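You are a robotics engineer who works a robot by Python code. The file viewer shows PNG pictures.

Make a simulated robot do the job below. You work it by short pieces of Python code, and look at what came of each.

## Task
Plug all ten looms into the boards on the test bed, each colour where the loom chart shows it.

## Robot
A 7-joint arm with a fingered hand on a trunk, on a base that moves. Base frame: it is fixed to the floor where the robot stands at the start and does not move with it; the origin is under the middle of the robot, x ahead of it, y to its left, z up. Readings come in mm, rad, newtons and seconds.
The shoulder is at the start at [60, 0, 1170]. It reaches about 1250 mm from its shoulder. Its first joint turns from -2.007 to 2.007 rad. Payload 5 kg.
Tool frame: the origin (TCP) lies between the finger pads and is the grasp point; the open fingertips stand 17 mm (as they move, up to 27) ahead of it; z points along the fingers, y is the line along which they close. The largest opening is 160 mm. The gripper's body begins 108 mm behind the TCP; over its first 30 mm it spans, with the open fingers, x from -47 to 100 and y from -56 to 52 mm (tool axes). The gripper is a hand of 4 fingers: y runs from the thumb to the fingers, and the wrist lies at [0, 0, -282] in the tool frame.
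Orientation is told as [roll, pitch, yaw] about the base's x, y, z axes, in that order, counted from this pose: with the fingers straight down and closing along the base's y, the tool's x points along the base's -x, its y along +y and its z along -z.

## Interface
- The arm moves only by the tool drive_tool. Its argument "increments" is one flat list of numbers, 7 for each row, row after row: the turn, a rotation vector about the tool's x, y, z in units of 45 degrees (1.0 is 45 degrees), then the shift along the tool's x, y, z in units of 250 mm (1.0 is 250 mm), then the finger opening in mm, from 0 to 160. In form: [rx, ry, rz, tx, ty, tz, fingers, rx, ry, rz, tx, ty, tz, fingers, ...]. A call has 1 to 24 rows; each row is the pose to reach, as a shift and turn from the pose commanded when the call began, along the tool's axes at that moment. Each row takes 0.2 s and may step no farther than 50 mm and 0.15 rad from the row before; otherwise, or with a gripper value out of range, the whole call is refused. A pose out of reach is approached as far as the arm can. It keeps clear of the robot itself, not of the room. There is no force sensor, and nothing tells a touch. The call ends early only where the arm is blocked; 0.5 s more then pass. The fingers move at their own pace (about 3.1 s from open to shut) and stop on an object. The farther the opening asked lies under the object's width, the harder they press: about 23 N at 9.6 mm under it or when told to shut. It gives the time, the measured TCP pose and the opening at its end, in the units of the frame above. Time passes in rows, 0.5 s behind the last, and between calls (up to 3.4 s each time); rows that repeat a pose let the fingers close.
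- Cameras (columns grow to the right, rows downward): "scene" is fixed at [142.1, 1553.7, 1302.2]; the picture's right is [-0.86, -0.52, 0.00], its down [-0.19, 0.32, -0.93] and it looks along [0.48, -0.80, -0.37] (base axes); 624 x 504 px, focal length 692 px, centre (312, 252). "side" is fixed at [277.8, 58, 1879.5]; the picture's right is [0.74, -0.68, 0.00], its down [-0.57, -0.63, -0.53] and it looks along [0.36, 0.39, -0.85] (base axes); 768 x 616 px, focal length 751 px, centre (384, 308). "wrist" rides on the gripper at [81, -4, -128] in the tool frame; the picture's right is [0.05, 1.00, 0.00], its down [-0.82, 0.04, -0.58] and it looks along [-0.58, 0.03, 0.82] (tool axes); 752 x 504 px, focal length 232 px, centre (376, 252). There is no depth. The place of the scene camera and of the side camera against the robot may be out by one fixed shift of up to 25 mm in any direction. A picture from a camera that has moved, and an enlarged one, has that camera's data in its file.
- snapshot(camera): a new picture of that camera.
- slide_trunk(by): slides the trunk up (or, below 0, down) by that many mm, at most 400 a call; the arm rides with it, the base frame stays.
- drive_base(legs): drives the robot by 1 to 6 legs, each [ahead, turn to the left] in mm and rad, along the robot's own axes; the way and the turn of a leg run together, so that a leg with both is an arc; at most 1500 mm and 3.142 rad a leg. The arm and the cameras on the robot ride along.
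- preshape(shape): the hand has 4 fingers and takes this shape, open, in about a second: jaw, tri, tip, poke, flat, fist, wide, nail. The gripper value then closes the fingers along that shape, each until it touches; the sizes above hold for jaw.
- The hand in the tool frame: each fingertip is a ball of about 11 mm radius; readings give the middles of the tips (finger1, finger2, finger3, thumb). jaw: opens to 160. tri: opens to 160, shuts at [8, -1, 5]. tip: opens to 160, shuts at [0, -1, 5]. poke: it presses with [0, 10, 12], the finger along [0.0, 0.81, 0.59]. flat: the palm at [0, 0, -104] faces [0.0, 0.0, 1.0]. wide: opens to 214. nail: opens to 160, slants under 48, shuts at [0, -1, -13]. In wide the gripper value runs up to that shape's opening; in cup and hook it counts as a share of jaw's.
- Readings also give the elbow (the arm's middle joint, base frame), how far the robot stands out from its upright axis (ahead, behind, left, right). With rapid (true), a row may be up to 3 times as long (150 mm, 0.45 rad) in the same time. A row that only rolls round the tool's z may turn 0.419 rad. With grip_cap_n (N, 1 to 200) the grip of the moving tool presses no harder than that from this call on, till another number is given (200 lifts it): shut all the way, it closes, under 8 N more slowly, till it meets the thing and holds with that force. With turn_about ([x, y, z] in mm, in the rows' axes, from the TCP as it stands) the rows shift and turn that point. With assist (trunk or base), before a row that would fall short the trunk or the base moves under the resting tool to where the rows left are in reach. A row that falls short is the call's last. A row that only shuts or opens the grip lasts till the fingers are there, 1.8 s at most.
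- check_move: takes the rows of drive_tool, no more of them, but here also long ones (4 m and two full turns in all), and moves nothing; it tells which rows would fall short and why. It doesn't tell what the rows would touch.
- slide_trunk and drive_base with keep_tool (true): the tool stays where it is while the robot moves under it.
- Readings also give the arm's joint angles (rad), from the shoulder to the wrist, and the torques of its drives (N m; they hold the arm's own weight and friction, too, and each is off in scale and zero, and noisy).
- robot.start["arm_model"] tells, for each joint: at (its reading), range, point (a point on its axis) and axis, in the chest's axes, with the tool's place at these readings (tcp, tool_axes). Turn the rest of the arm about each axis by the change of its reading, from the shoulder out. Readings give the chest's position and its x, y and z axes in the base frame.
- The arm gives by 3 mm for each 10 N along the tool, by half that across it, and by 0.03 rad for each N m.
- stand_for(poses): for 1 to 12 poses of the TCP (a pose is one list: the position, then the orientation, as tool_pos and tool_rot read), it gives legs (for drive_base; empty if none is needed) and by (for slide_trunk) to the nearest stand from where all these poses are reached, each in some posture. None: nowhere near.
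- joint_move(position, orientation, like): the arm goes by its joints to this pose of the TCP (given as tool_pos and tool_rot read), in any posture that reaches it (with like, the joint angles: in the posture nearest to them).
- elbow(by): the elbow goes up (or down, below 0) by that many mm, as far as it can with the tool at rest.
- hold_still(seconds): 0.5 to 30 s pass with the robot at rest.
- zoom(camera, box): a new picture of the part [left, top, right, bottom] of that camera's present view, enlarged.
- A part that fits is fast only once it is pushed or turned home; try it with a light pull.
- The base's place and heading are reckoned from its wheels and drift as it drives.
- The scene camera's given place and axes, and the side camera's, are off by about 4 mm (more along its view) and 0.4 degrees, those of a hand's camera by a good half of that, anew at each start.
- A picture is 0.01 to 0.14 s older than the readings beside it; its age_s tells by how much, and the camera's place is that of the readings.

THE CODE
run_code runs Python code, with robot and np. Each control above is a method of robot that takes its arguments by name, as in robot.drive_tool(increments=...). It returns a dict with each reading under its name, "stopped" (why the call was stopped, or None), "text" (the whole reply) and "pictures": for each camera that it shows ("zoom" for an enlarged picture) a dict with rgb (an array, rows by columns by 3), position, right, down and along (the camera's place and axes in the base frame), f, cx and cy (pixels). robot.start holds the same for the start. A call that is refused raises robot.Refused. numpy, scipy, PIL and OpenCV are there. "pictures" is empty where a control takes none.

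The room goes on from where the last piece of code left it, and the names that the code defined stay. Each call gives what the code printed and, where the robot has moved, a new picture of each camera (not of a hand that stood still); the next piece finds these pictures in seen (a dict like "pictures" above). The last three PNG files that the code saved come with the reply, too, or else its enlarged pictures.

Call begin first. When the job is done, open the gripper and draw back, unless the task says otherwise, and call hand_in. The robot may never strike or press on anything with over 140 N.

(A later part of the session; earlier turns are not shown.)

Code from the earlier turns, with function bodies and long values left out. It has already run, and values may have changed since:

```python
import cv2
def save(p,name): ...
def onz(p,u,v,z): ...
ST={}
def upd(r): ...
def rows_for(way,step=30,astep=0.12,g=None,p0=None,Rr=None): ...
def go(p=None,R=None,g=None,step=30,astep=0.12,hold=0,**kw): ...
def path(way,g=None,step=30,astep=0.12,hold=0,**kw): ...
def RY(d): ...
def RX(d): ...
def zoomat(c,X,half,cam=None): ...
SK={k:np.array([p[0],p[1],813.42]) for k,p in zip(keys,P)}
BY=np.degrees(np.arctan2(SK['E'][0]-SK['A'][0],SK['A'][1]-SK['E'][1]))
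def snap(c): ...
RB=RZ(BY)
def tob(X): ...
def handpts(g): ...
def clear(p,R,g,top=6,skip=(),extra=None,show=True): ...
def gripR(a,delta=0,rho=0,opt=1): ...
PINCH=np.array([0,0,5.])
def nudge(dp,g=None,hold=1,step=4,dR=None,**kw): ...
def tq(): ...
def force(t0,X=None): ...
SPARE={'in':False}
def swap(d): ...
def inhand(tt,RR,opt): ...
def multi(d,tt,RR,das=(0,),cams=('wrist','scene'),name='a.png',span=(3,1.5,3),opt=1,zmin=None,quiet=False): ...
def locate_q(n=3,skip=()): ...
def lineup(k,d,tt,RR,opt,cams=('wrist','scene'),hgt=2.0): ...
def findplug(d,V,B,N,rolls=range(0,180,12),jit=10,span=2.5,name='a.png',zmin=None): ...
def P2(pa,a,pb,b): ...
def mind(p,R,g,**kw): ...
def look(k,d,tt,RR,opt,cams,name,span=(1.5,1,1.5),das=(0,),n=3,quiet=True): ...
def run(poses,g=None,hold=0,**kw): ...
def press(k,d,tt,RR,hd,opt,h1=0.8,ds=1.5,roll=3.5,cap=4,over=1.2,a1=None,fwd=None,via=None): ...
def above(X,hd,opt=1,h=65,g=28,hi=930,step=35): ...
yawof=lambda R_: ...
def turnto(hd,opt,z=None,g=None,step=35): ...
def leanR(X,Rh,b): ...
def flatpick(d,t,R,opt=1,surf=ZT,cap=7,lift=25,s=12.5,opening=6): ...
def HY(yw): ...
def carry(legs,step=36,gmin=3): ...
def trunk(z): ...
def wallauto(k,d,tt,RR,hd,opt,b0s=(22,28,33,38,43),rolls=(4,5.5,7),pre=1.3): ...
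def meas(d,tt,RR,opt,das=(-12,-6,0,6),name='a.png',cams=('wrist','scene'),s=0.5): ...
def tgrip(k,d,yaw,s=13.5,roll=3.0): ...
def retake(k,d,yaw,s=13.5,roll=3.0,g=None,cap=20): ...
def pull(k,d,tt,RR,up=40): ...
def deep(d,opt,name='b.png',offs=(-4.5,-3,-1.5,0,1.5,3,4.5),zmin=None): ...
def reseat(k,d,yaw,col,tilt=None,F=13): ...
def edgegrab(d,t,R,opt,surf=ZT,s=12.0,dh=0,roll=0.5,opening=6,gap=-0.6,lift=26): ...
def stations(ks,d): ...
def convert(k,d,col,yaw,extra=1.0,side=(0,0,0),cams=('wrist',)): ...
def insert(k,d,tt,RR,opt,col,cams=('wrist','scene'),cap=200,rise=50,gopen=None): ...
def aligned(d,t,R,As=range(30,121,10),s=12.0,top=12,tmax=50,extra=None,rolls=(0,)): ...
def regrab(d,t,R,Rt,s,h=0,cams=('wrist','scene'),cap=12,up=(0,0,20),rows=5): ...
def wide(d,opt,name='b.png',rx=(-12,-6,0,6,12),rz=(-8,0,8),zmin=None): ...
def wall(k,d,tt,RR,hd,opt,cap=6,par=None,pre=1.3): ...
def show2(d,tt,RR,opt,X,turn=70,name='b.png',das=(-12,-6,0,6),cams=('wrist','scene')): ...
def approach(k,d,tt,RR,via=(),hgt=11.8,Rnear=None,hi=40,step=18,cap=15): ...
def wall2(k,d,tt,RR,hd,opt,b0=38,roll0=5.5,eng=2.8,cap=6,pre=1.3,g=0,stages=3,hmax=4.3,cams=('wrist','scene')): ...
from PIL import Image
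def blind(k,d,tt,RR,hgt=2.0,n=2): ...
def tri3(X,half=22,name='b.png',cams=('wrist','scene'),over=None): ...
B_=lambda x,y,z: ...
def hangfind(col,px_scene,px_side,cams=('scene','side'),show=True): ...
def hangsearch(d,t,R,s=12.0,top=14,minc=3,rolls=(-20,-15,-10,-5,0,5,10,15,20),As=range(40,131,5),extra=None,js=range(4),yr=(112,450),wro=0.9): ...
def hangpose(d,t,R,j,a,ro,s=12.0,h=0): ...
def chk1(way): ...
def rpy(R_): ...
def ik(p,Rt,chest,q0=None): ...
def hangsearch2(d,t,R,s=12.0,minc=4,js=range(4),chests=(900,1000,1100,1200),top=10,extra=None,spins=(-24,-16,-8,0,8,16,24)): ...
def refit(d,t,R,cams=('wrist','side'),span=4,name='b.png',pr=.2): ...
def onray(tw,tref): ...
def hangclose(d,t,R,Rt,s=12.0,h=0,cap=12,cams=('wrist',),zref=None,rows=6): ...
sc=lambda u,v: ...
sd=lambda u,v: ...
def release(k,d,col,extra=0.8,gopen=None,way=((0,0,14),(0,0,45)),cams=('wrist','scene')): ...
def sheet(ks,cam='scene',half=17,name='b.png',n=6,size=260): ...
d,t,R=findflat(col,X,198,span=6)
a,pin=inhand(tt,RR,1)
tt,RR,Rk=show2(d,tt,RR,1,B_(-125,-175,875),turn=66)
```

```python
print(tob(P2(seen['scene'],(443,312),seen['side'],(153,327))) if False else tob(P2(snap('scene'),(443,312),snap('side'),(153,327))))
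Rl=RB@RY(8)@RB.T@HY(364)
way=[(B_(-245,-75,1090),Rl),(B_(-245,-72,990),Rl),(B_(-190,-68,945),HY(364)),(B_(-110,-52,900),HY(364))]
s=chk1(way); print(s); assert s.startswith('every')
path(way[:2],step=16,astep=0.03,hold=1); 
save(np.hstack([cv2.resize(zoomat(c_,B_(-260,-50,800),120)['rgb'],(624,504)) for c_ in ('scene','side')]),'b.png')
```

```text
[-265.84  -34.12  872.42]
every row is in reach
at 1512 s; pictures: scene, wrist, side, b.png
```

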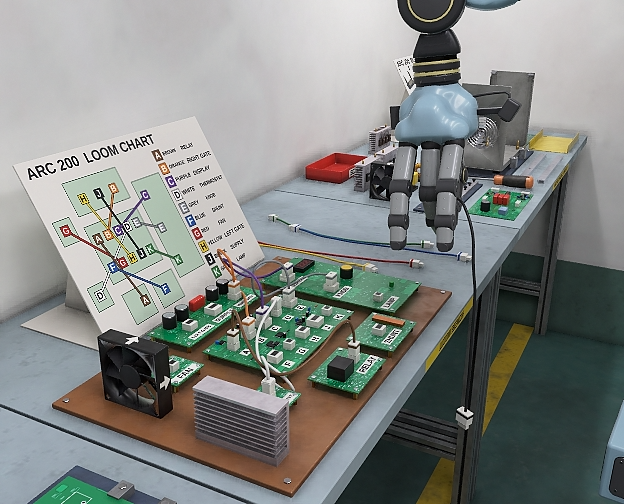

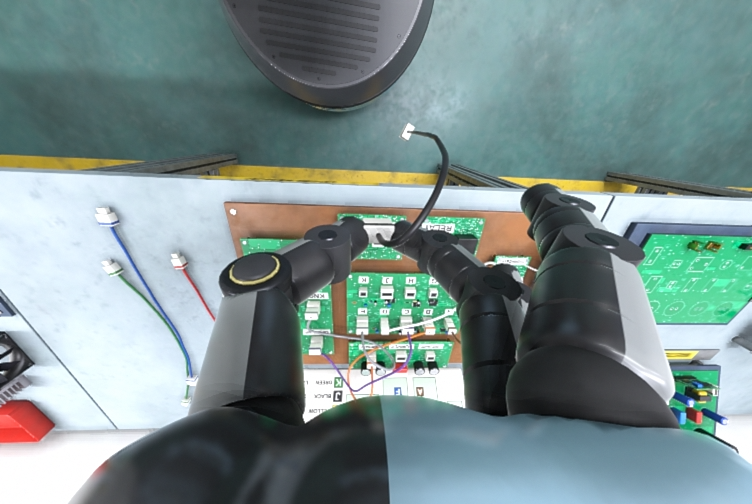

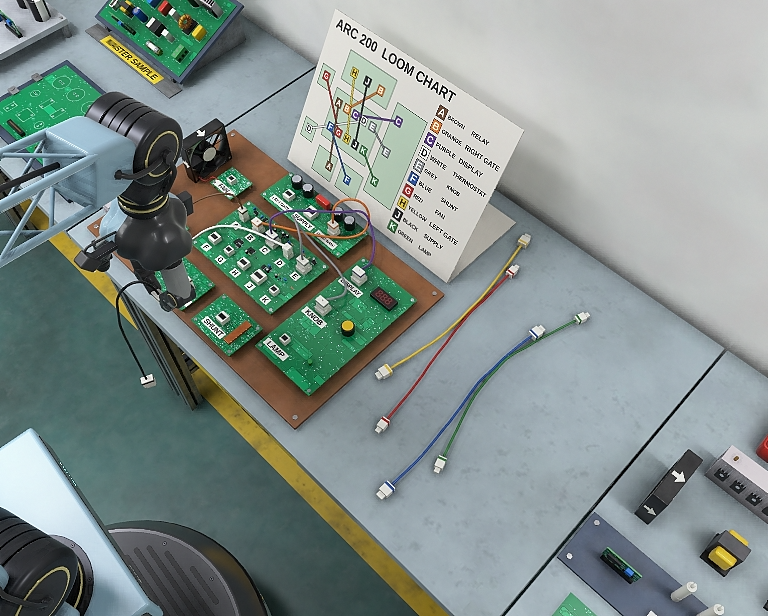

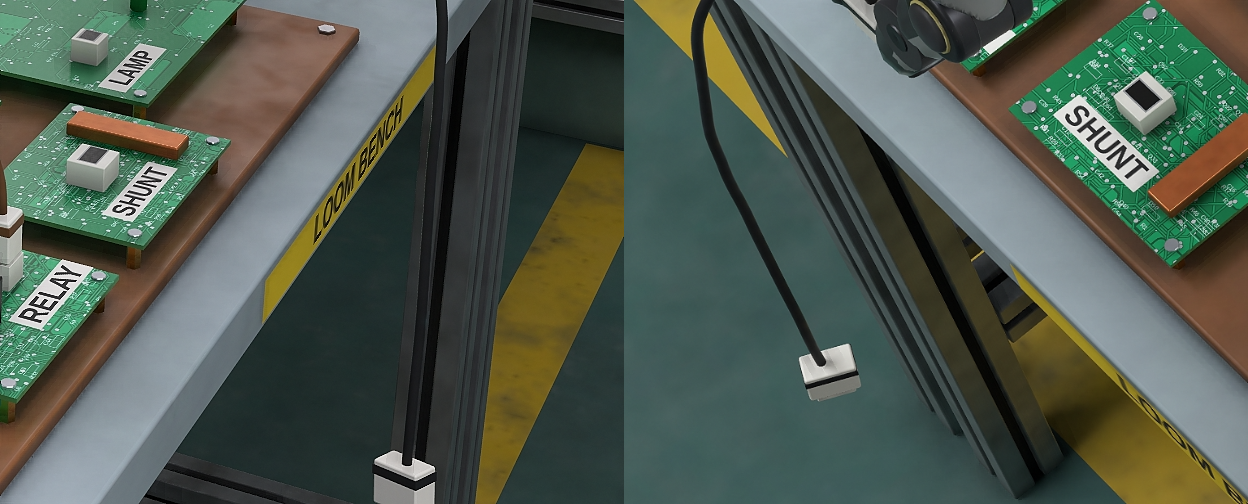

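```python
path(way[2:],step=18,astep=0.05)
approach('J',d,tt,RR,hi=25,cap=13)
tt,RR,e=lineup('J',d,tt,RR,1,cams=('wrist',),hgt=2.3); print(ST['r']['fingertips'])
```

```text
seat clear [(6.0, 'mainb', 'tnail'), (8.3, 'mid', 'tnail'), (8.3, 'mid', 'ttip'), (9.0, 'sH', 'ftip')]
nose [-0.24 -0.35  3.18] turn [ 0.  -2.9  0.1] [0.82] a 80 s 11.4 h 3.7 g 11.3 fix 2
nose [ 0.29 -0.76  2.31] turn [-2.2 -0.4 -1.9] [0.84] a 80 s 11.5 h 3.7 g 11.6 fix 3
nose [ 0.72 -0.56  2.39] turn [-3.1  0.2 -0.6] [0.82] a 80 s 11.5 h 3.7 g 11.6 fix 3
nose [-0.2  -1.72  1.85] turn [-0.7 -0.5 -0.4] [0.83] a 80 s 11.5 h 3.7 g 11.6 fix 3
nose [-0.31  1.17  2.92] turn [ 1.2 -0.4  0.2] [0.78] a 80 s 11.4 h 3.7 g 11.6 fix 3
[[30.2, 95.1, 4.4], [-0.1, 15.0, 5.9], [-30.1, 94.0, 5.1], [-0.6, -19.5, 4.4]]
at 1523 s; pictures: scene, wrist, side, a.png
```

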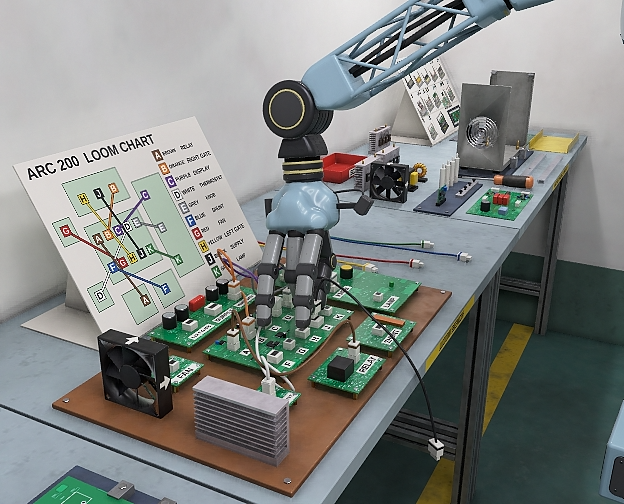

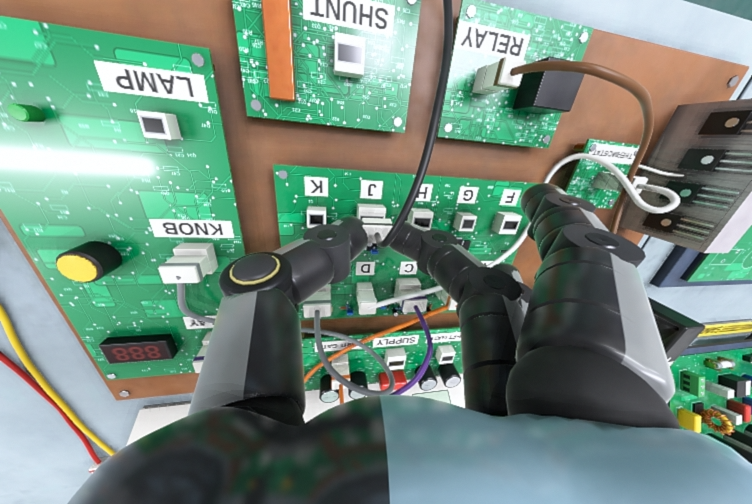

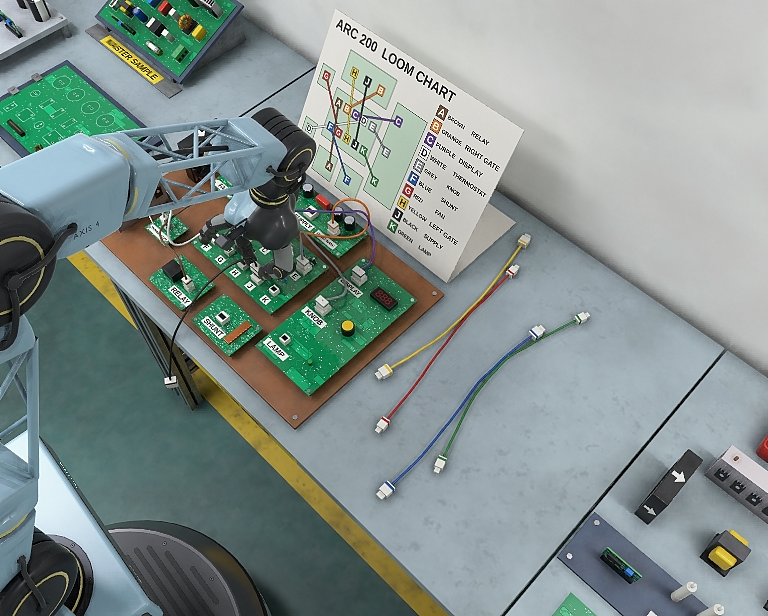

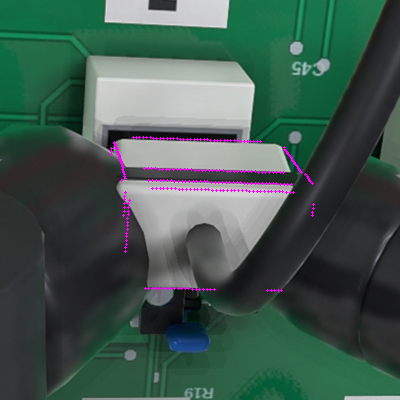

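```python
nudge([0,0,4],hold=1); locate_q(3,skip=('J',))
multi(d,tt,RR,das=(-4,0,4),cams=('wrist','side'),name=None,span=(2.5,2.5,2.5),opt=1,quiet=True)
tt,RR=wide(d,1,'b.png',rx=(-9,-6,-3,0,3,6),rz=(-4,0,4)); print(inhand(tt,RR,1)); blind('J',d,tt,RR,n=0)
```

```text
[(-1.6, [0.72, 0.74]), (-1.2, [0.77, 0.81]), (0.1, [0.87, 0.87]), (1.2, [0.77, 0.85]), (1.4, [0.77, 0.81])]
a 80 s 11.3 h 3.8 y [-0.11  0.99 -0.02] [0.87, 0.87]
(np.float64(80.00030262683453), array([-11.3 ,   1.94,   3.76]))
blind True [-0.65  1.14  7.2 ] [ 3.3 -0.5  0.9]
at 1523 s; pictures: scene, wrist, side, b.png
```

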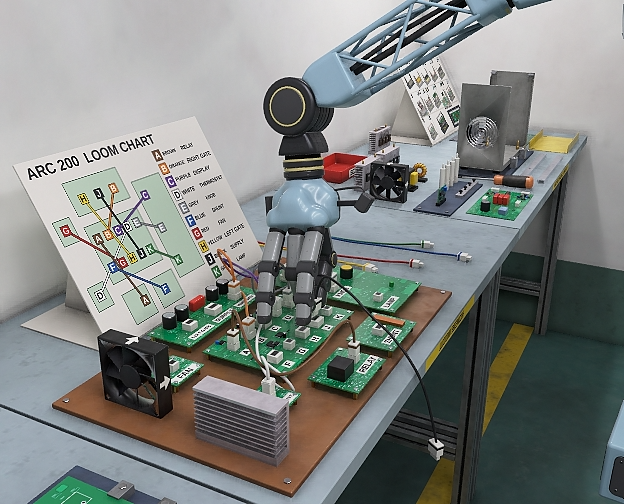

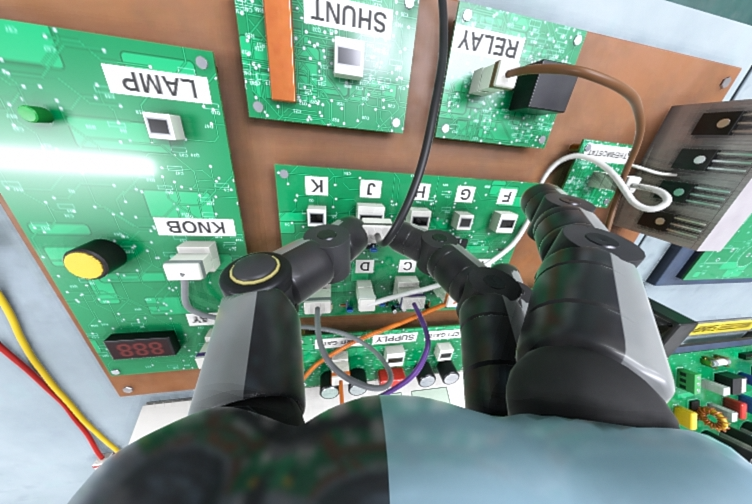

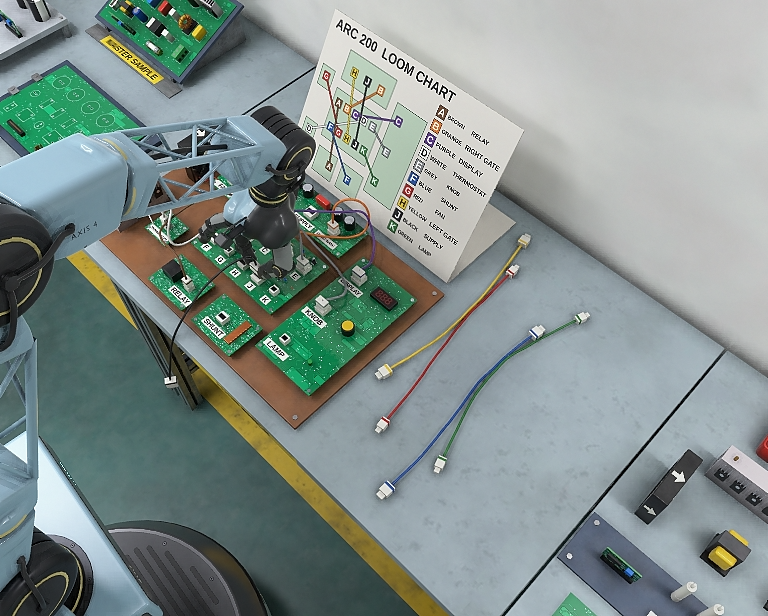

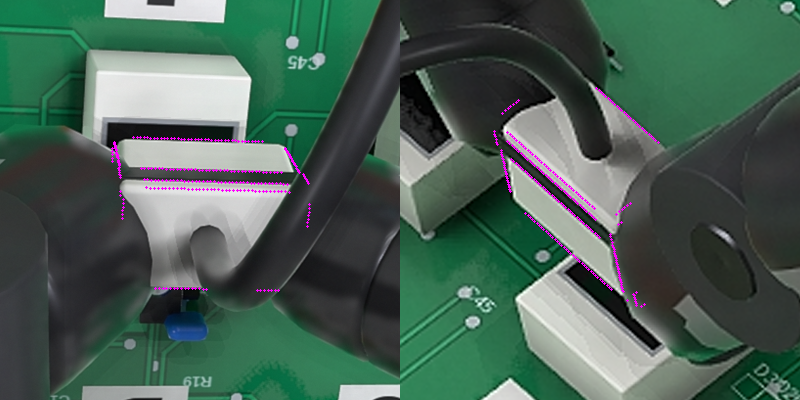

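```python
def wigglepush(k,d,tt,RR,cams=('wrist',),cap=14,depth=8.2,fmax=16,nmax=7,bias=(0,0)):
    e=blind(k,d,tt,RR,n=0); t0=tq(); ST['t0']=t0; P0=ST['p']+RB@[-e[0]*0.7+bias[0],-e[1]*0.7+bias[1],0]; Rr=ST['R']; h=e[2]
    run([(P0+RB@[x_,y_,-h-z_],Rr) for x_,y_,z_ in ((0,0,-0.8),(0,0.7,0.3),(0,-0.7,0.9),(0.5,0,1.5),(-0.5,0,2.1),(0,0,3.2))],hold=1,grip_cap_n=cap)
    ims=[]; s0=-inhand(tt,RR,1)[1][0]
    for i in range(nmax):
        tt,RR,e,rv=look(k,d,tt,RR,1,cams,'a.png',span=(1,1,1),das=(0,)); F=force(t0)@RB; print('   F',F.round(0))
        ims.append(np.array(Image.open('a.png').convert('RGB')))
        if e[2]<-depth or F[2]>fmax or np.abs(rv).max()>8 or (e[2]>-1.2 and F[2]>6) or min(ST['fq'])<0.35: break
        t,R=ST['plug']; mid=(t-R[:,0]*(6 if e[2]<-2.5 else -8)-SK[k])@RB
        nudge(RB@[-mid[0]*0.3,-mid[1]*0.3,-2.7],step=2)
    save(np.hstack(ims[-2:]),'a.png'); return tt,RR,e
e=blind('J',d,tt,RR,hgt=2.5)
tt,RR,e=wigglepush('J',d,tt,RR,cams=('wrist','side'),cap=16)
```

```text
blind True [-0.65  1.14  7.21] [ 3.3 -0.5  0.8]
blind True [0.19 0.44 2.32] [0.3 0.4 0.1]
blind True [0.15 0.38 2.26] [0.3 0.4 0.1]
blind True [0.15 0.39 2.26] [0.3 0.4 0.1]
nose [-0.31  0.83 -1.2 ] turn [3.4 2.2 2.3] [0.86, 0.88] a 82 s 11.1 h 3.6 g 11.7 fix 2
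   F [-0. -0.  4.]
nose [-0.27  0.47 -2.05] turn [3.9 4.2 1.6] [0.83, 0.83] a 84 s 10.8 h 3.6 g 11.7 fix 2
   F [ 0. -1.  8.]
nose [-0.37  0.19 -3.17] turn [2.5 5.1 1.3] [0.82, 0.83] a 85 s 10.1 h 3.7 g 11.8 fix 2
   F [ 0. -1. 10.]
nose [-0.51  0.19 -6.22] turn [2.5 3.3 1.3] [0.86, 0.8] a 83 s 10.2 h 3.6 g 11.8 fix 2
   F [ 0. -2. 10.]
nose [-1.17 -0.34 -7.79] turn [-0.1  4.8  1.5] [0.61, 0.64] a 85 s 9.8 h 3.9 g 12.2 fix 2
   F [ 0. -1. 12.]
nose [-0.78 -0.09 -7.98] turn [0.  4.  1.9] [0.6, 0.65] a 84 s 8.6 h 3.9 g 12.3 fix 2
   F [-1. -2. 14.]
nose [-0.74 -0.07 -8.02] turn [-0.1  4.   1.8] [0.71, 0.7] a 84 s 5.9 h 4.3 g 12.2 fix 2
   F [-0. -2. 14.]
at 1534 s; pictures: scene, wrist, side, a.png
```

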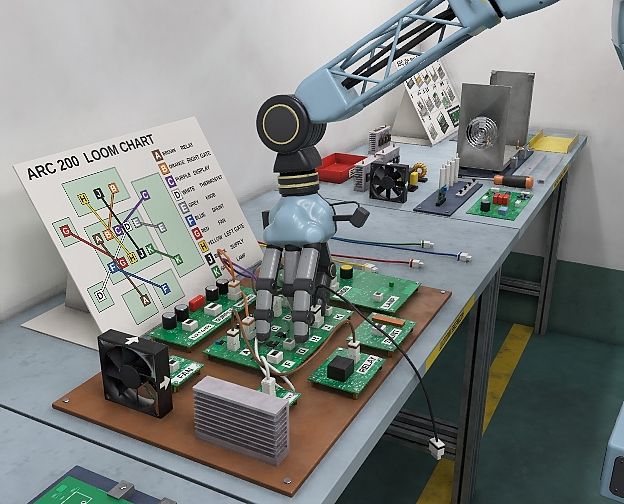

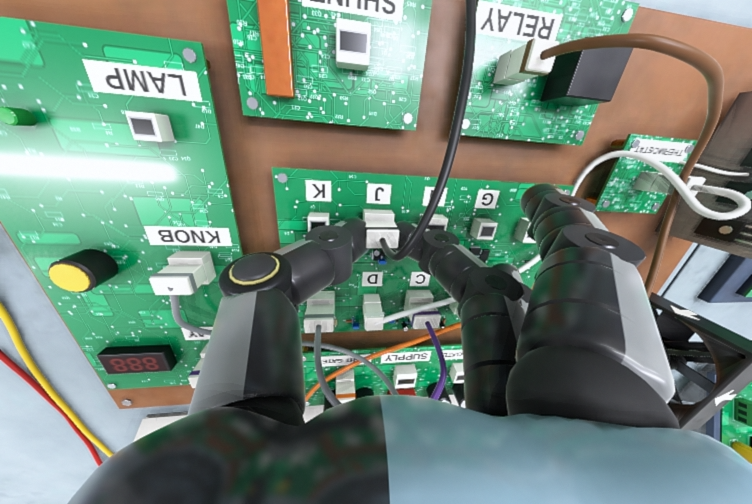

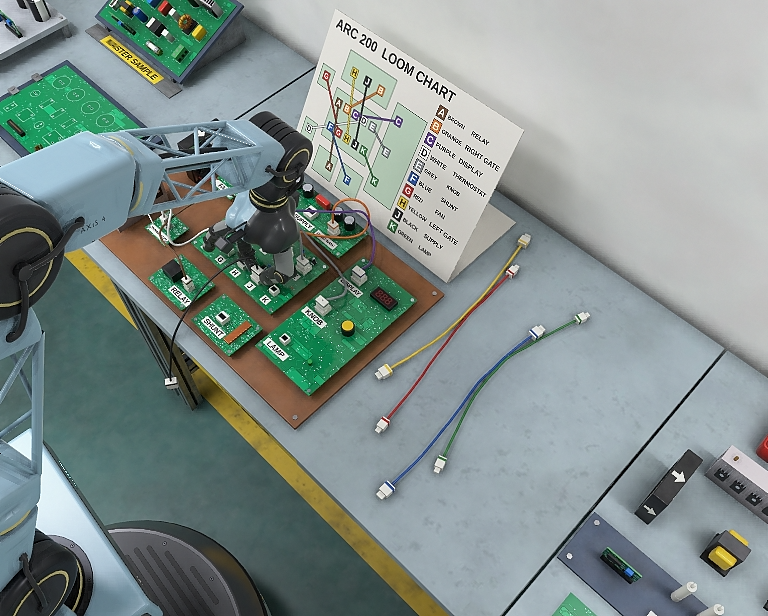

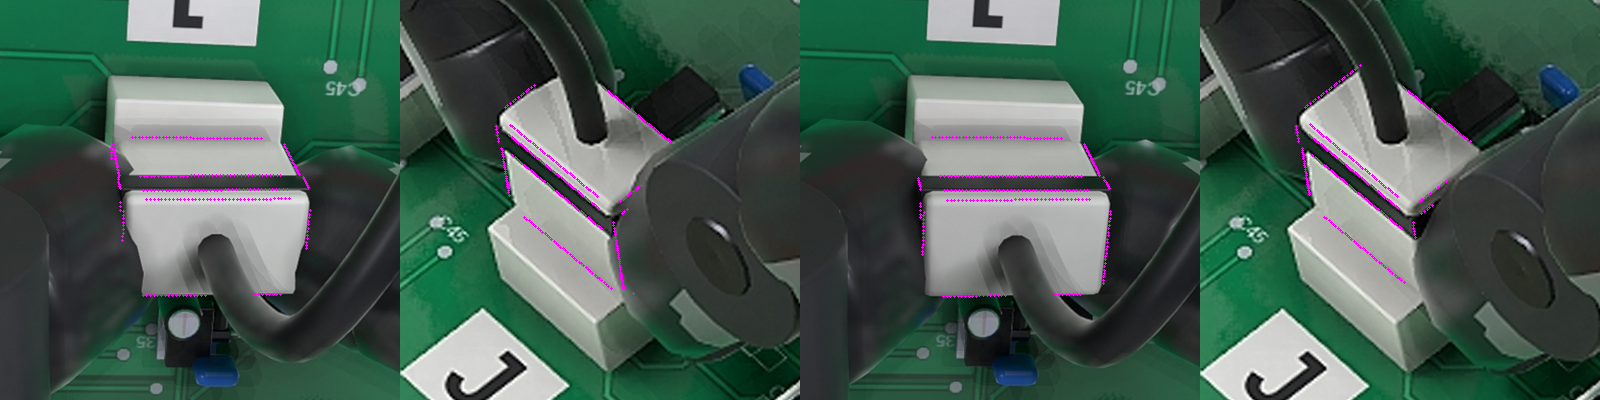

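```python
e=release('J',d,'black',extra=0,gopen=d['W']+4,way=((1,0,16),(14,-6,52)))
```

```text
unload [ 1. -2.  3.]
J shoulder [ 0.12  0.41 -0.14] turn [0.3 0.7 1.1] [0.41, 0.94]
at 1540 s; pictures: scene, wrist, side, a.png
```

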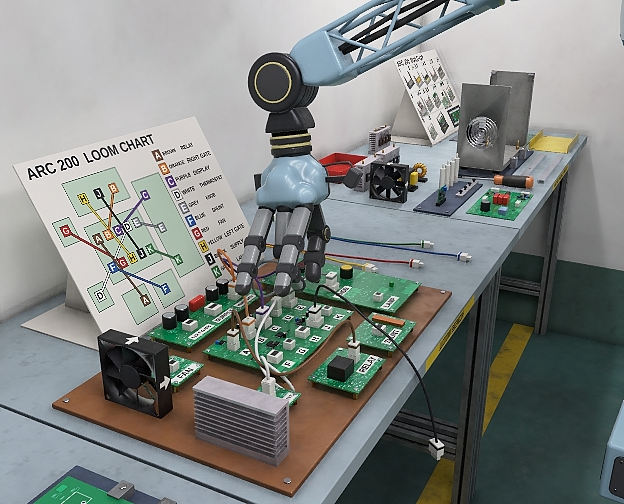

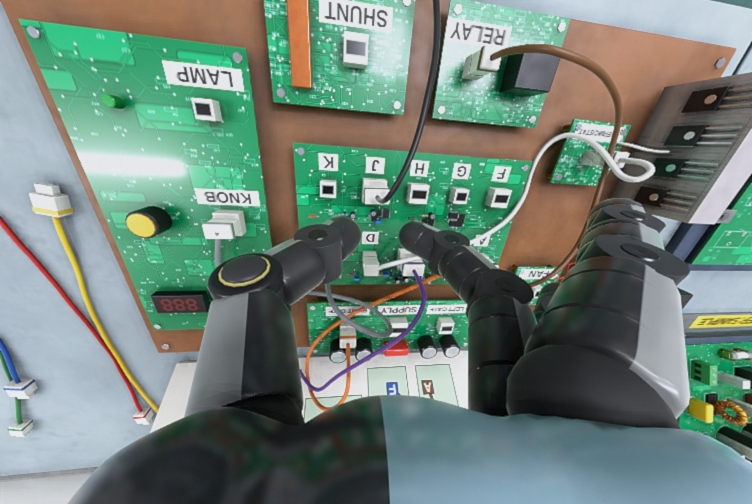

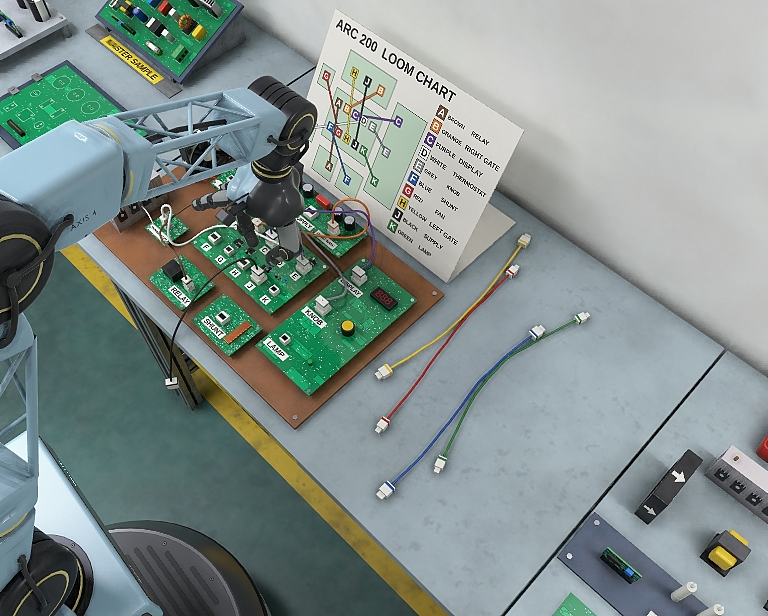

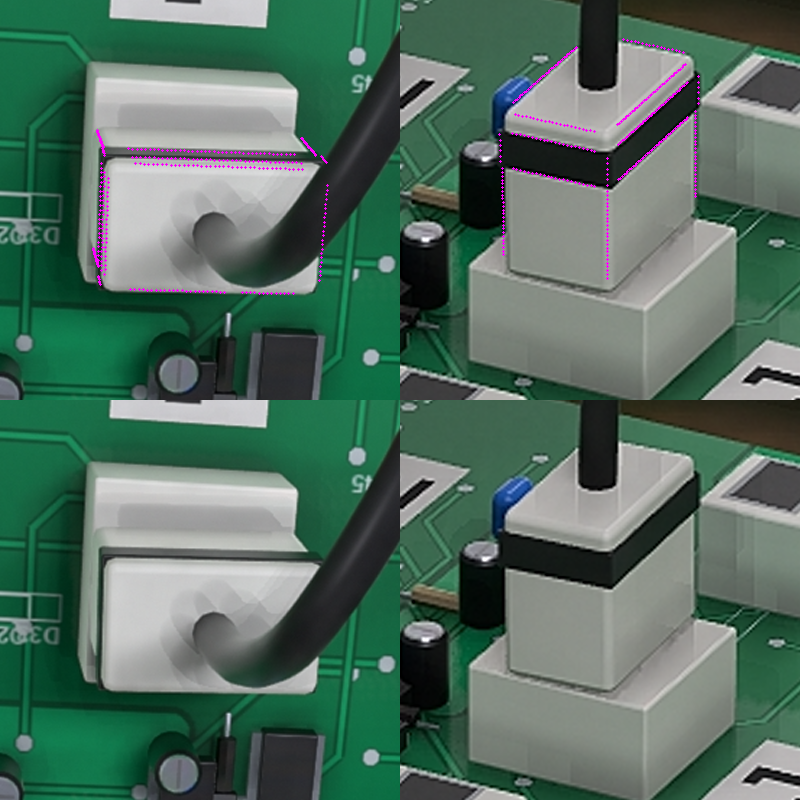

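```python
e=reseat('J',d,360,'black',F=16)
nudge(RB@[10,-10,70],step=25,hold=1)
X,V=hangfind('black',(436,448),(171,383))
```

```text
press [-1. -2. 14.] unload [ 0. -0.  7.]
J shoulder [-0.1   0.34 -0.31] turn [ 0.1 -0.5  0.1] [0.65, 0.93]
[-277.57  -14.34  667.47]
at 1555 s; pictures: scene, wrist, side, a.png, b.png
```

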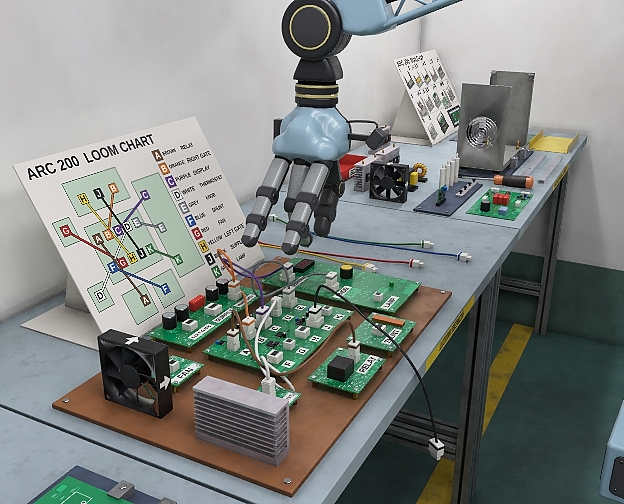

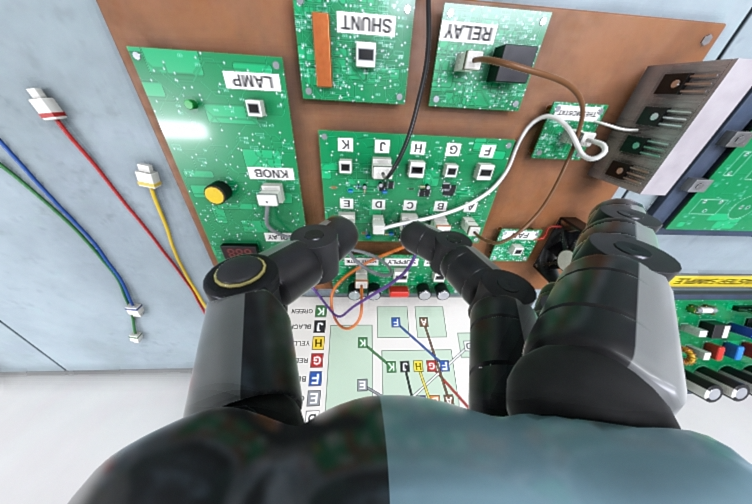

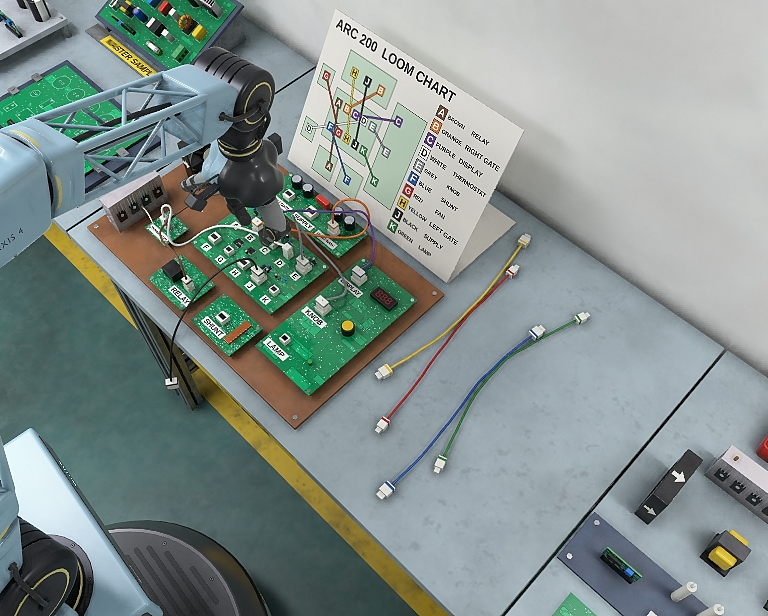

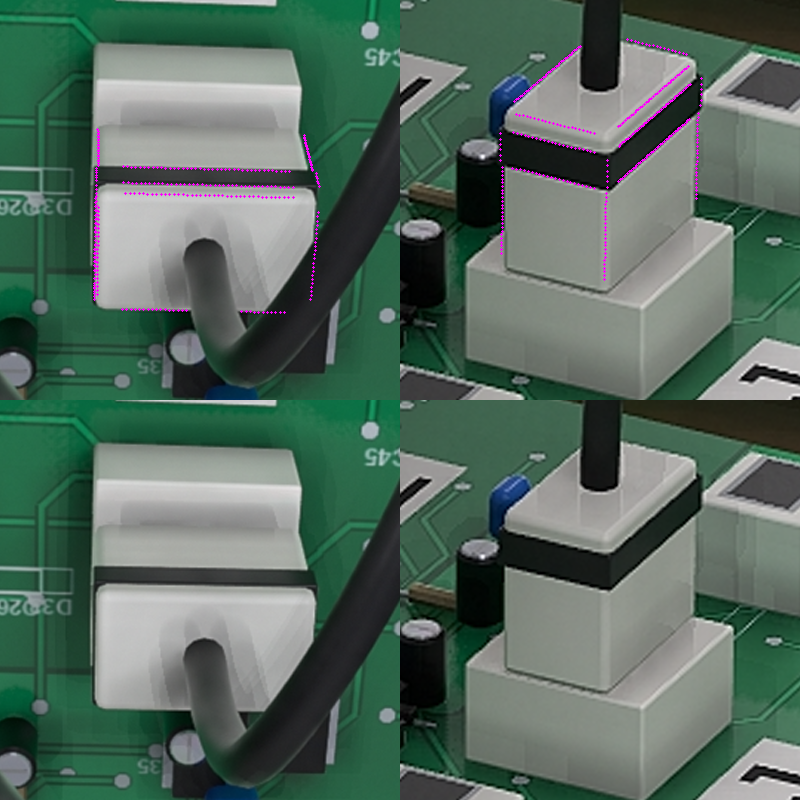

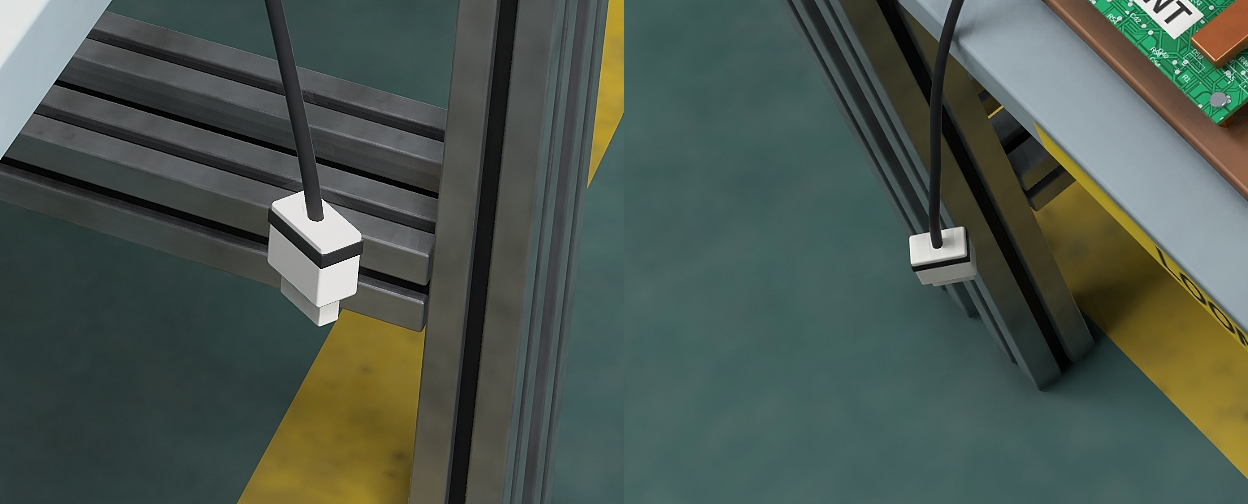

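```python
def hangfit(d,X,V):
    t,R=findplug(d,V,X+[0,0,10],X-[0,0,16],jit=7,span=3); print('W axis at %.0f'%np.degrees(np.arctan2(R[1,1],R[0,1]))); return t,R
t,R=hangfit(d,X,V)
o=hangsearch2(d,t,R,js=(0,2),chests=(1200,1325),top=8,spins=(-32,-24,-16,-8,0,8,16,24,32))
```

```text
code18:96: RuntimeWarning: invalid value encountered in divide
  n=np.array(n,float);n/=np.linalg.norm(n); w=np.cross(up,n); w/=np.linalg.norm(w); return np.stack([n,w,np.cross(n,w)],1)
Traceback (most recent call last):
  File "code67", line 9, in findplug
    st=coarse(V,d,cands,grid((span,0.8),(span,0.8),(span,0.8)),caps,zmin,top=5)
  File "code60", line 11, in coarse
    v,sil=visible(p,d,E,t,R,caps,zmin); v&=sil|((E[:,0]==2)&(E[:,1]!=0)); Ei=E[v]
          ~~~~~~~^^^^^^^^^^^^^^^^^^^^^
  File "code18", line 37, in visible
    for a,b,r in list(caps)+[(t-R[:,0]*(d['L']+1.5),t-R[:,0]*(d['L']+14),2.2)]: v&=~hit_caps(p['position'],Pw,a,b,r)
                                                                                    ~~~~~~~~^^^^^^^^^^^^^^^^^^^^^^^^
  File "code18", line 30, in hit_caps
    for s in np.linspace(0,1,max(2,int(np.linalg.norm(b-a)/(0.4*r))+1)):
                                   ~~~^^^^^^^^^^^^^^^^^^^^^^^^^^^^^
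ValueError: cannot convert float NaN to integer
at 1555 s; pictures: none, as the robot has not moved
```

```python
def hangfit(d,X,V):
    t,R=findplug(d,V,X+[0.5,0,10],X-[0.5,0,16],jit=6,span=3); print('W axis at %.0f'%np.degrees(np.arctan2(R[1,1],R[0,1]))); return t,R
t,R=hangfit(d,X,V)
o=hangsearch2(d,t,R,js=(0,2),chests=(1200,1325),top=8,spins=(-32,-24,-16,-8,0,8,16,24,32))
```

```text
bed [-276.72  -16.62  658.09] heading -130 slant 90 roll -10 [0.91, 0.88]
W axis at -30
(26.9, 2, 'w', 110, 0, 24, 'yaw 396 tilt 20', (4.0, 'table', 'tprox')) [(1200, [-0.73, 1.16, -0.2, 2.48, -0.28, -0.87, -1.31]), (1325, [-0.78, 1.45, -0.19, 2.26, -0.24, -0.94, -1.26])]
(27.3, 2, 'w', 105, 0, 32, 'yaw 388 tilt 15', (7.2, 'table', 'tprox')) [(1200, [-0.77, 1.12, -0.2, 2.45, -0.27, -0.71, -1.15]), (1325, [-0.8, 1.41, -0.19, 2.24, -0.24, -0.79, -1.1])]
(29.3, 2, 'w', 100, -10, 32, 'yaw 388 tilt 12', (4.3, 'table', 'tprox')) [(1200, [-0.9, 1.09, -0.2, 2.4, -0.01, -0.47, -1.24]), (1325, [-0.93, 1.38, -0.2, 2.2, -0.02, -0.55, -1.14])]
(30.4, 2, 'w', 110, -5, 24, 'yaw 396 tilt 20', (5.4, 'table', 'tprox')) [(1200, [-0.82, 1.16, -0.2, 2.48, -0.13, -0.84, -1.33]), (1325, [-0.86, 1.45, -0.2, 2.27, -0.1, -0.91, -1.26])]
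(30.8, 2, 'w', 105, -5, 32, 'yaw 388 tilt 15', (8.4, 'table', 'tprox')) [(1200, [-0.84, 1.12, -0.2, 2.45, -0.12, -0.66, -1.19]), (1325, [-0.88, 1.41, -0.2, 2.24, -0.1, -0.74, -1.12])]
(30.8, 2, 'w', 105, 5, 32, 'yaw 388 tilt 17', (4.6, 'table', 'palm-25')) [(1200, [-0.69, 1.13, -0.2, 2.45, -0.42, -0.75, -1.11]), (1325, [-0.72, 1.42, -0.19, 2.24, -0.37, -0.84, -1.08])]
(33.1, 2, 'w', 120, 0, 16, 'yaw 404 tilt 30', (5.7, 'table', 'tprox')) [(1325, [-0.72, 1.54, -0.19, 2.27, -0.27, -1.21, -1.44])]
(33.9, 2, 'w', 110, -10, 24, 'yaw 396 tilt 21', (6.7, 'table', 'tprox')) [(1200, [-0.9, 1.17, -0.2, 2.48, 0.02, -0.81, -1.35]), (1325, [-0.95, 1.46, -0.2, 2.26, 0.04, -0.87, -1.27])]
at 1555 s; pictures: a.png
```

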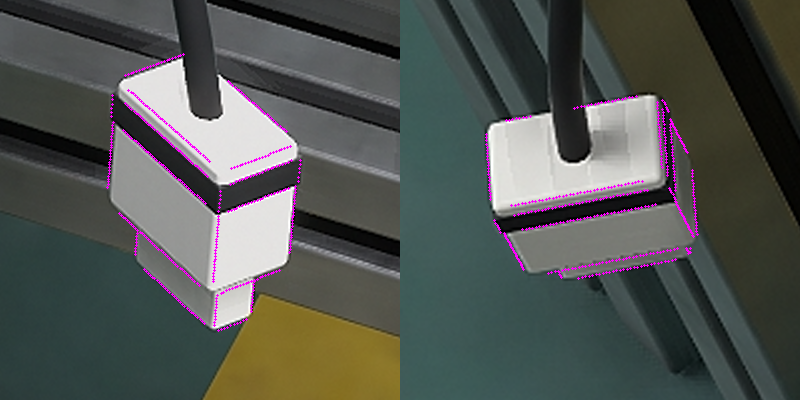

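```python
def hangsearch3(d,t,R,s=11.0,minc=5,js=(0,2),chests=(1325,),top=8,spins=(-12,-6,0,6,12),rolls=range(-30,11,5),wsp=0.05,wro=0.02):
    out=[]
    for j in js:
        dd=swap(d) if j%2 else d
        for sp in spins:
            Rj=R@RX(90*j+sp)
            for ro in rolls:
                for a in sorted(range(60,121,5),key=lambda a:abs(a-90)):
                    Rt=Rj@gripR(a,0,0,1)@RX(-ro-3); tilt=np.degrees(np.arccos(-Rt[2,2]))
                    if tilt>42: continue
                    p=t-R[:,0]*s-Rt@PINCH; SPARE['in']=False; m=mind(p,Rt,dd['W']+13)
                    if m[0]<minc: continue
                    SPARE['in']=True; m2=mind(p,Rt,dd['W']-4)
                    if m2[0]<minc: continue
                    out.append((round(abs(a-90)+wro*ro*ro+wsp*sp*sp,1),j,'t' if j%2 else 'w',a,ro,sp,'yaw %.0f tilt %.0f'%(yawof(Rt),tilt),m,p,Rt)); break
    out.sort(key=lambda o:o[0]); SPARE['in']=False; n=0
    for o in out:
        q0=np.array([-0.8,1.35,-0.1,2.2,0,-0.5,2.6-np.radians(yawof(o[9])-156)]); res=[]
        for c in chests:
            q,err=ik(o[8],o[9],c,q0)
            if err<0.02 and q[1]>0.02 and q[3]<2.5 and abs(q[6])<2.93 and abs(q[5])<1.9: res.append((c,q.round(2).tolist()))
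        if res: print(o[:8],res[:2]); n+=1
        if n>=top: break
    return out
o=hangsearch3(d,t,R)
```

```text
(34.8, 2, 'w', 105, -30, 6, 'yaw 414 tilt 31', (5.1, 'table', 'tprox')) [(1325, [-1.19, 1.5, -0.2, 2.22, 0.47, -0.76, -1.65])]
(38.0, 2, 'w', 110, -30, 0, 'yaw 420 tilt 33', (5.0, 'table', 'tprox')) [(1325, [-1.17, 1.55, -0.2, 2.25, 0.39, -0.96, -1.63])]
(39.2, 2, 'w', 120, -10, 12, 'yaw 408 tilt 31', (5.8, 'table', 'tprox')) [(1325, [-0.89, 1.56, -0.2, 2.29, -0.04, -1.22, -1.43])]
(39.3, 2, 'w', 115, -25, 6, 'yaw 414 tilt 33', (7.4, 'table', 'tprox')) [(1325, [-1.13, 1.56, -0.2, 2.26, 0.31, -1.04, -1.49])]
(39.7, 2, 'w', 110, -25, 12, 'yaw 408 tilt 29', (8.1, 'table', 'tprox')) [(1325, [-1.14, 1.5, -0.2, 2.24, 0.37, -0.84, -1.48])]
(39.8, 2, 'w', 120, -20, 6, 'yaw 414 tilt 34', (6.4, 'table', 'tprox')) [(1325, [-1.04, 1.59, -0.2, 2.28, 0.17, -1.21, -1.46])]
(40.2, 2, 'w', 105, -30, 12, 'yaw 408 tilt 31', (8.9, 'table', 'tprox')) [(1325, [-1.2, 1.48, -0.2, 2.2, 0.54, -0.68, -1.62])]
(40.2, 2, 'w', 115, -20, 12, 'yaw 408 tilt 30', (7.4, 'table', 'tprox')) [(1325, [-1.08, 1.53, -0.2, 2.27, 0.23, -1.02, -1.41])]
at 1555 s; pictures: none, as the robot has not moved
```

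```python
def hangprep(d,t,R,j,a,ro,sp,s=11.0,stand=32):
    global HG
    Rs=R@RX(sp); dd,Rj,p,Rt=hangpose(d,t,Rs,j,a,ro,s=s); SPARE['in']=False; m=clear(p,Rt,dd['W']+12,top=2); assert m[0][0]>3
    back=Rj[:,2].copy(); back[2]=0; back/=np.linalg.norm(back)
    if (back@RB)[0]>0: back=-back
    HG=dict(dd=dd,p=p,Rt=Rt,back=back,j=j,a=a,ro=ro,sp=sp,s=s,yaw=yawof(Rt)); print('back',back@RB,'yaw',HG['yaw']); return HG
HG=hangprep(d,t,R,2,115,-17,12,s=10.5); p,Rt,back=HG['p'],HG['Rt'],HG['back']
go(B_(-190,-110,960),HY(385),g=d['W']+12,step=30,astep=0.14,grip_cap_n=200); go(B_(-215,-110,915),HY(395),step=30,astep=0.14)
trunk(1200); trunk(1330)
way=[(B_(-305,-60,860),HY(400)),(p+back*30+RB@[-10,0,110],Rt),(p+back*30,Rt)]
s=chk1(way+[(p,Rt)]); print(s,ST['q'])
```

```text
[(5.4, 'table', 'tprox'), (56.0, 'bed', 'tprox')]
back [-0.71 -0.7   0.  ] yaw 408.18235944091145
trunk None 1198.5 [-0.29  0.46 -0.02  2.41  0.17  0.29 -2.07]
trunk None 1329.0 [-0.23  0.78  0.05  2.37  0.19  0.02 -2.11]
every row is in reach [-0.23  0.78  0.05  2.37  0.19  0.02 -2.11]
at 1565 s; pictures: scene, wrist, side
```

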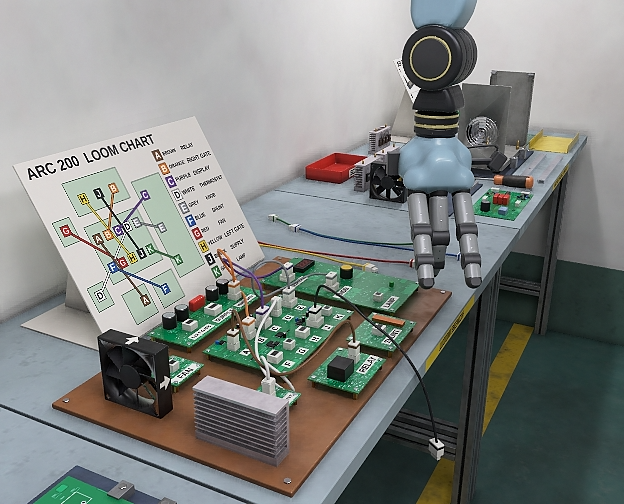

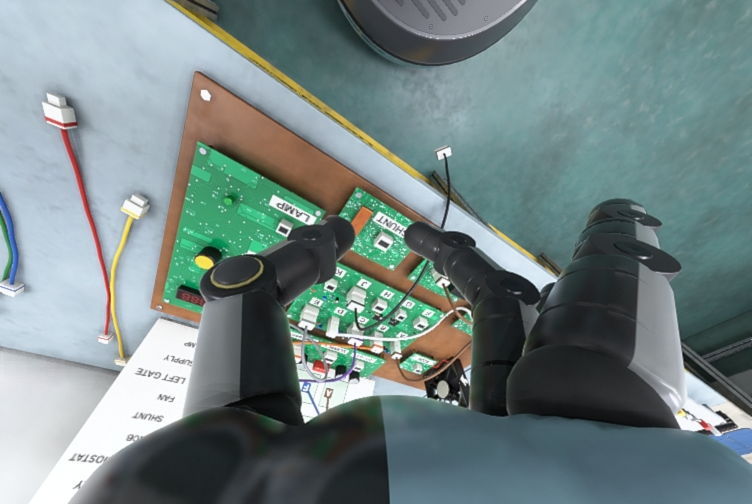

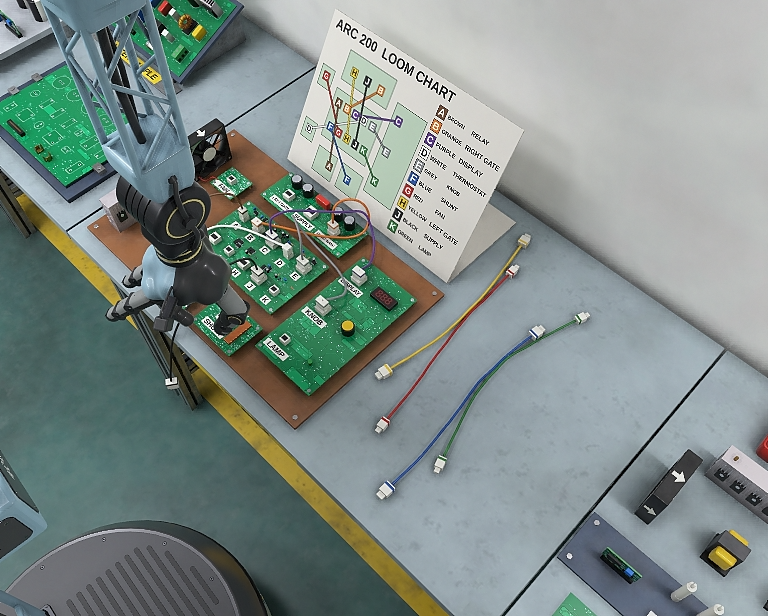

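```python
def pathclear(way,g):
    return min(mind(p_,R_,g) for p_,R_ in rows_for(way,15,0.1))
m=pathclear(way+[(p,Rt)],d['W']+12); print(m); assert m[0]>3
path(way[:2],step=28,astep=0.1,hold=0); path(way[2:],step=18,hold=3); print(ST['q'])
t2,R2,of,q=refit(d,t,R,cams=('wrist','scene'))
```

```text
(5.4, 'table', 'tprox')
[-0.5   1.54  0.1   2.31  0.18 -1.21 -2.  ]
moved [ 0.23 -0.48 -0.36] [0.98, 0.91] [ 0.47 -0.72  0.74] turn [-0.   0.1 -0.2]
at 1570 s; pictures: scene, wrist, side, b.png
```

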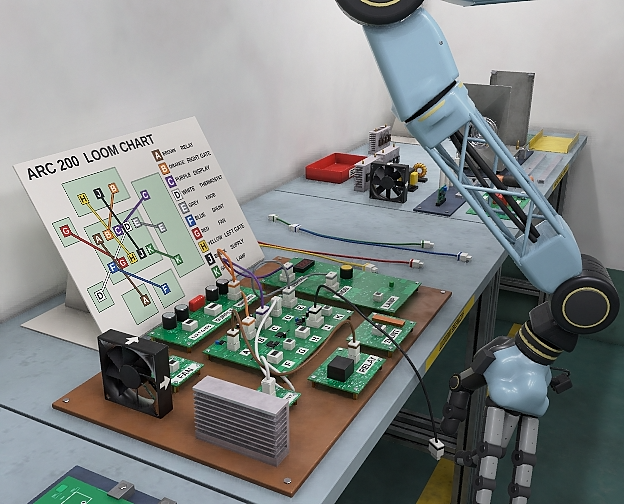

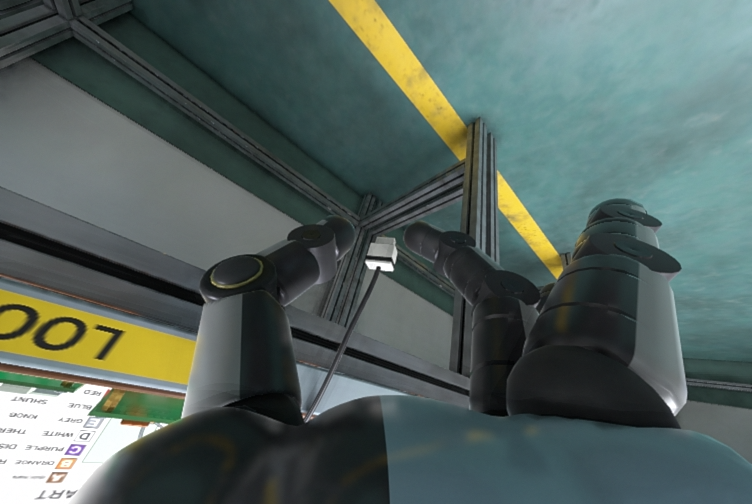

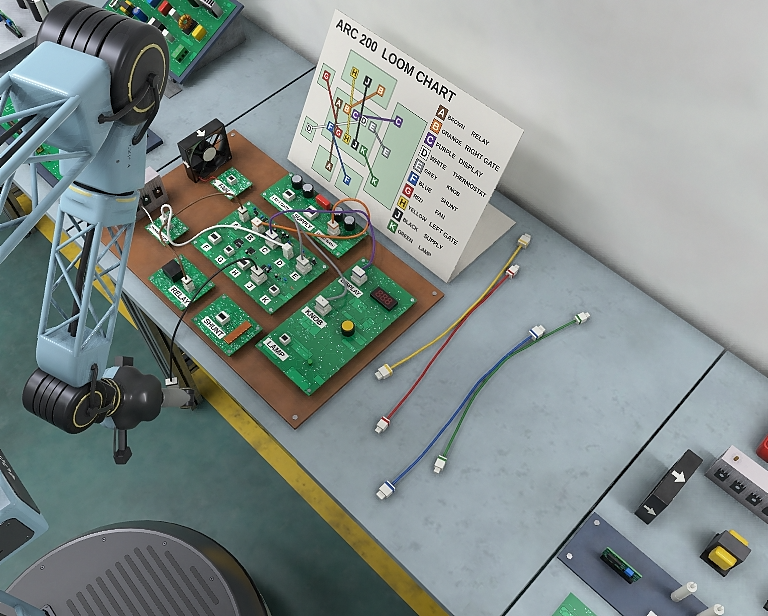

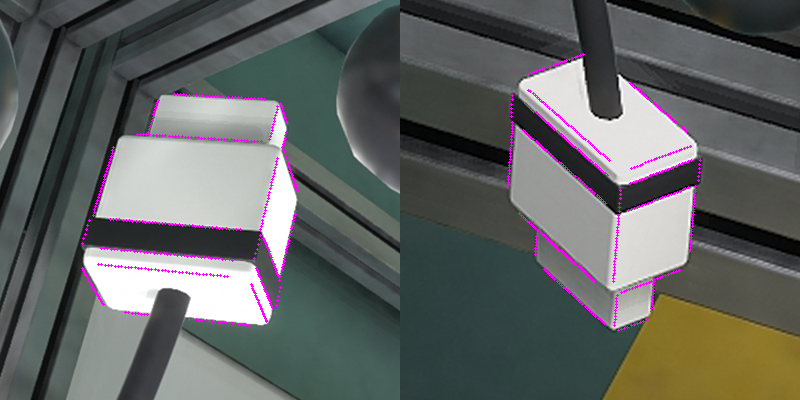

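```python
w=snap('wrist'); z=robot.zoom(camera='wrist',box=[440,95,530,155])['pictures']['zoom']; save(z,'a.png')
for u in ((471,121),(480,117),(495,133)): print(tob(onz(w,*u,0)).round(0))
ps=snap('side')
for u in ((195,408),(203,402),(186,405)): print('side',tob(onz(ps,*u,0)).round(0))
P,r,N=handpts(d['W']+12); Pb=tob(p+P@Rt.T); i=np.argsort(-(Pb[:,0]+r))[:6]; print([(N[k],(Pb[k,0]+r[k]).round(0),Pb[k,2].round(0)) for k in i])
```

```text
[-171.  254.    0.]
[-196.  260.    0.]
[-206.  334.    0.]
side [-188.  261.    0.]
side [-162.  260.    0.]
side [-200.  286.    0.]
[(np.str_('tprox'), np.float64(-247.0), np.float64(732.0)), (np.str_('tnail'), np.float64(-247.0), np.float64(667.0)), (np.str_('tj'), np.float64(-248.0), np.float64(698.0)), (np.str_('ttip'), np.float64(-249.0), np.float64(676.0)), (np.str_('tnail'), np.float64(-249.0), np.float64(666.0)), (np.str_('ttip'), np.float64(-249.0), np.float64(680.0))]
at 1570 s; pictures: a.png
```

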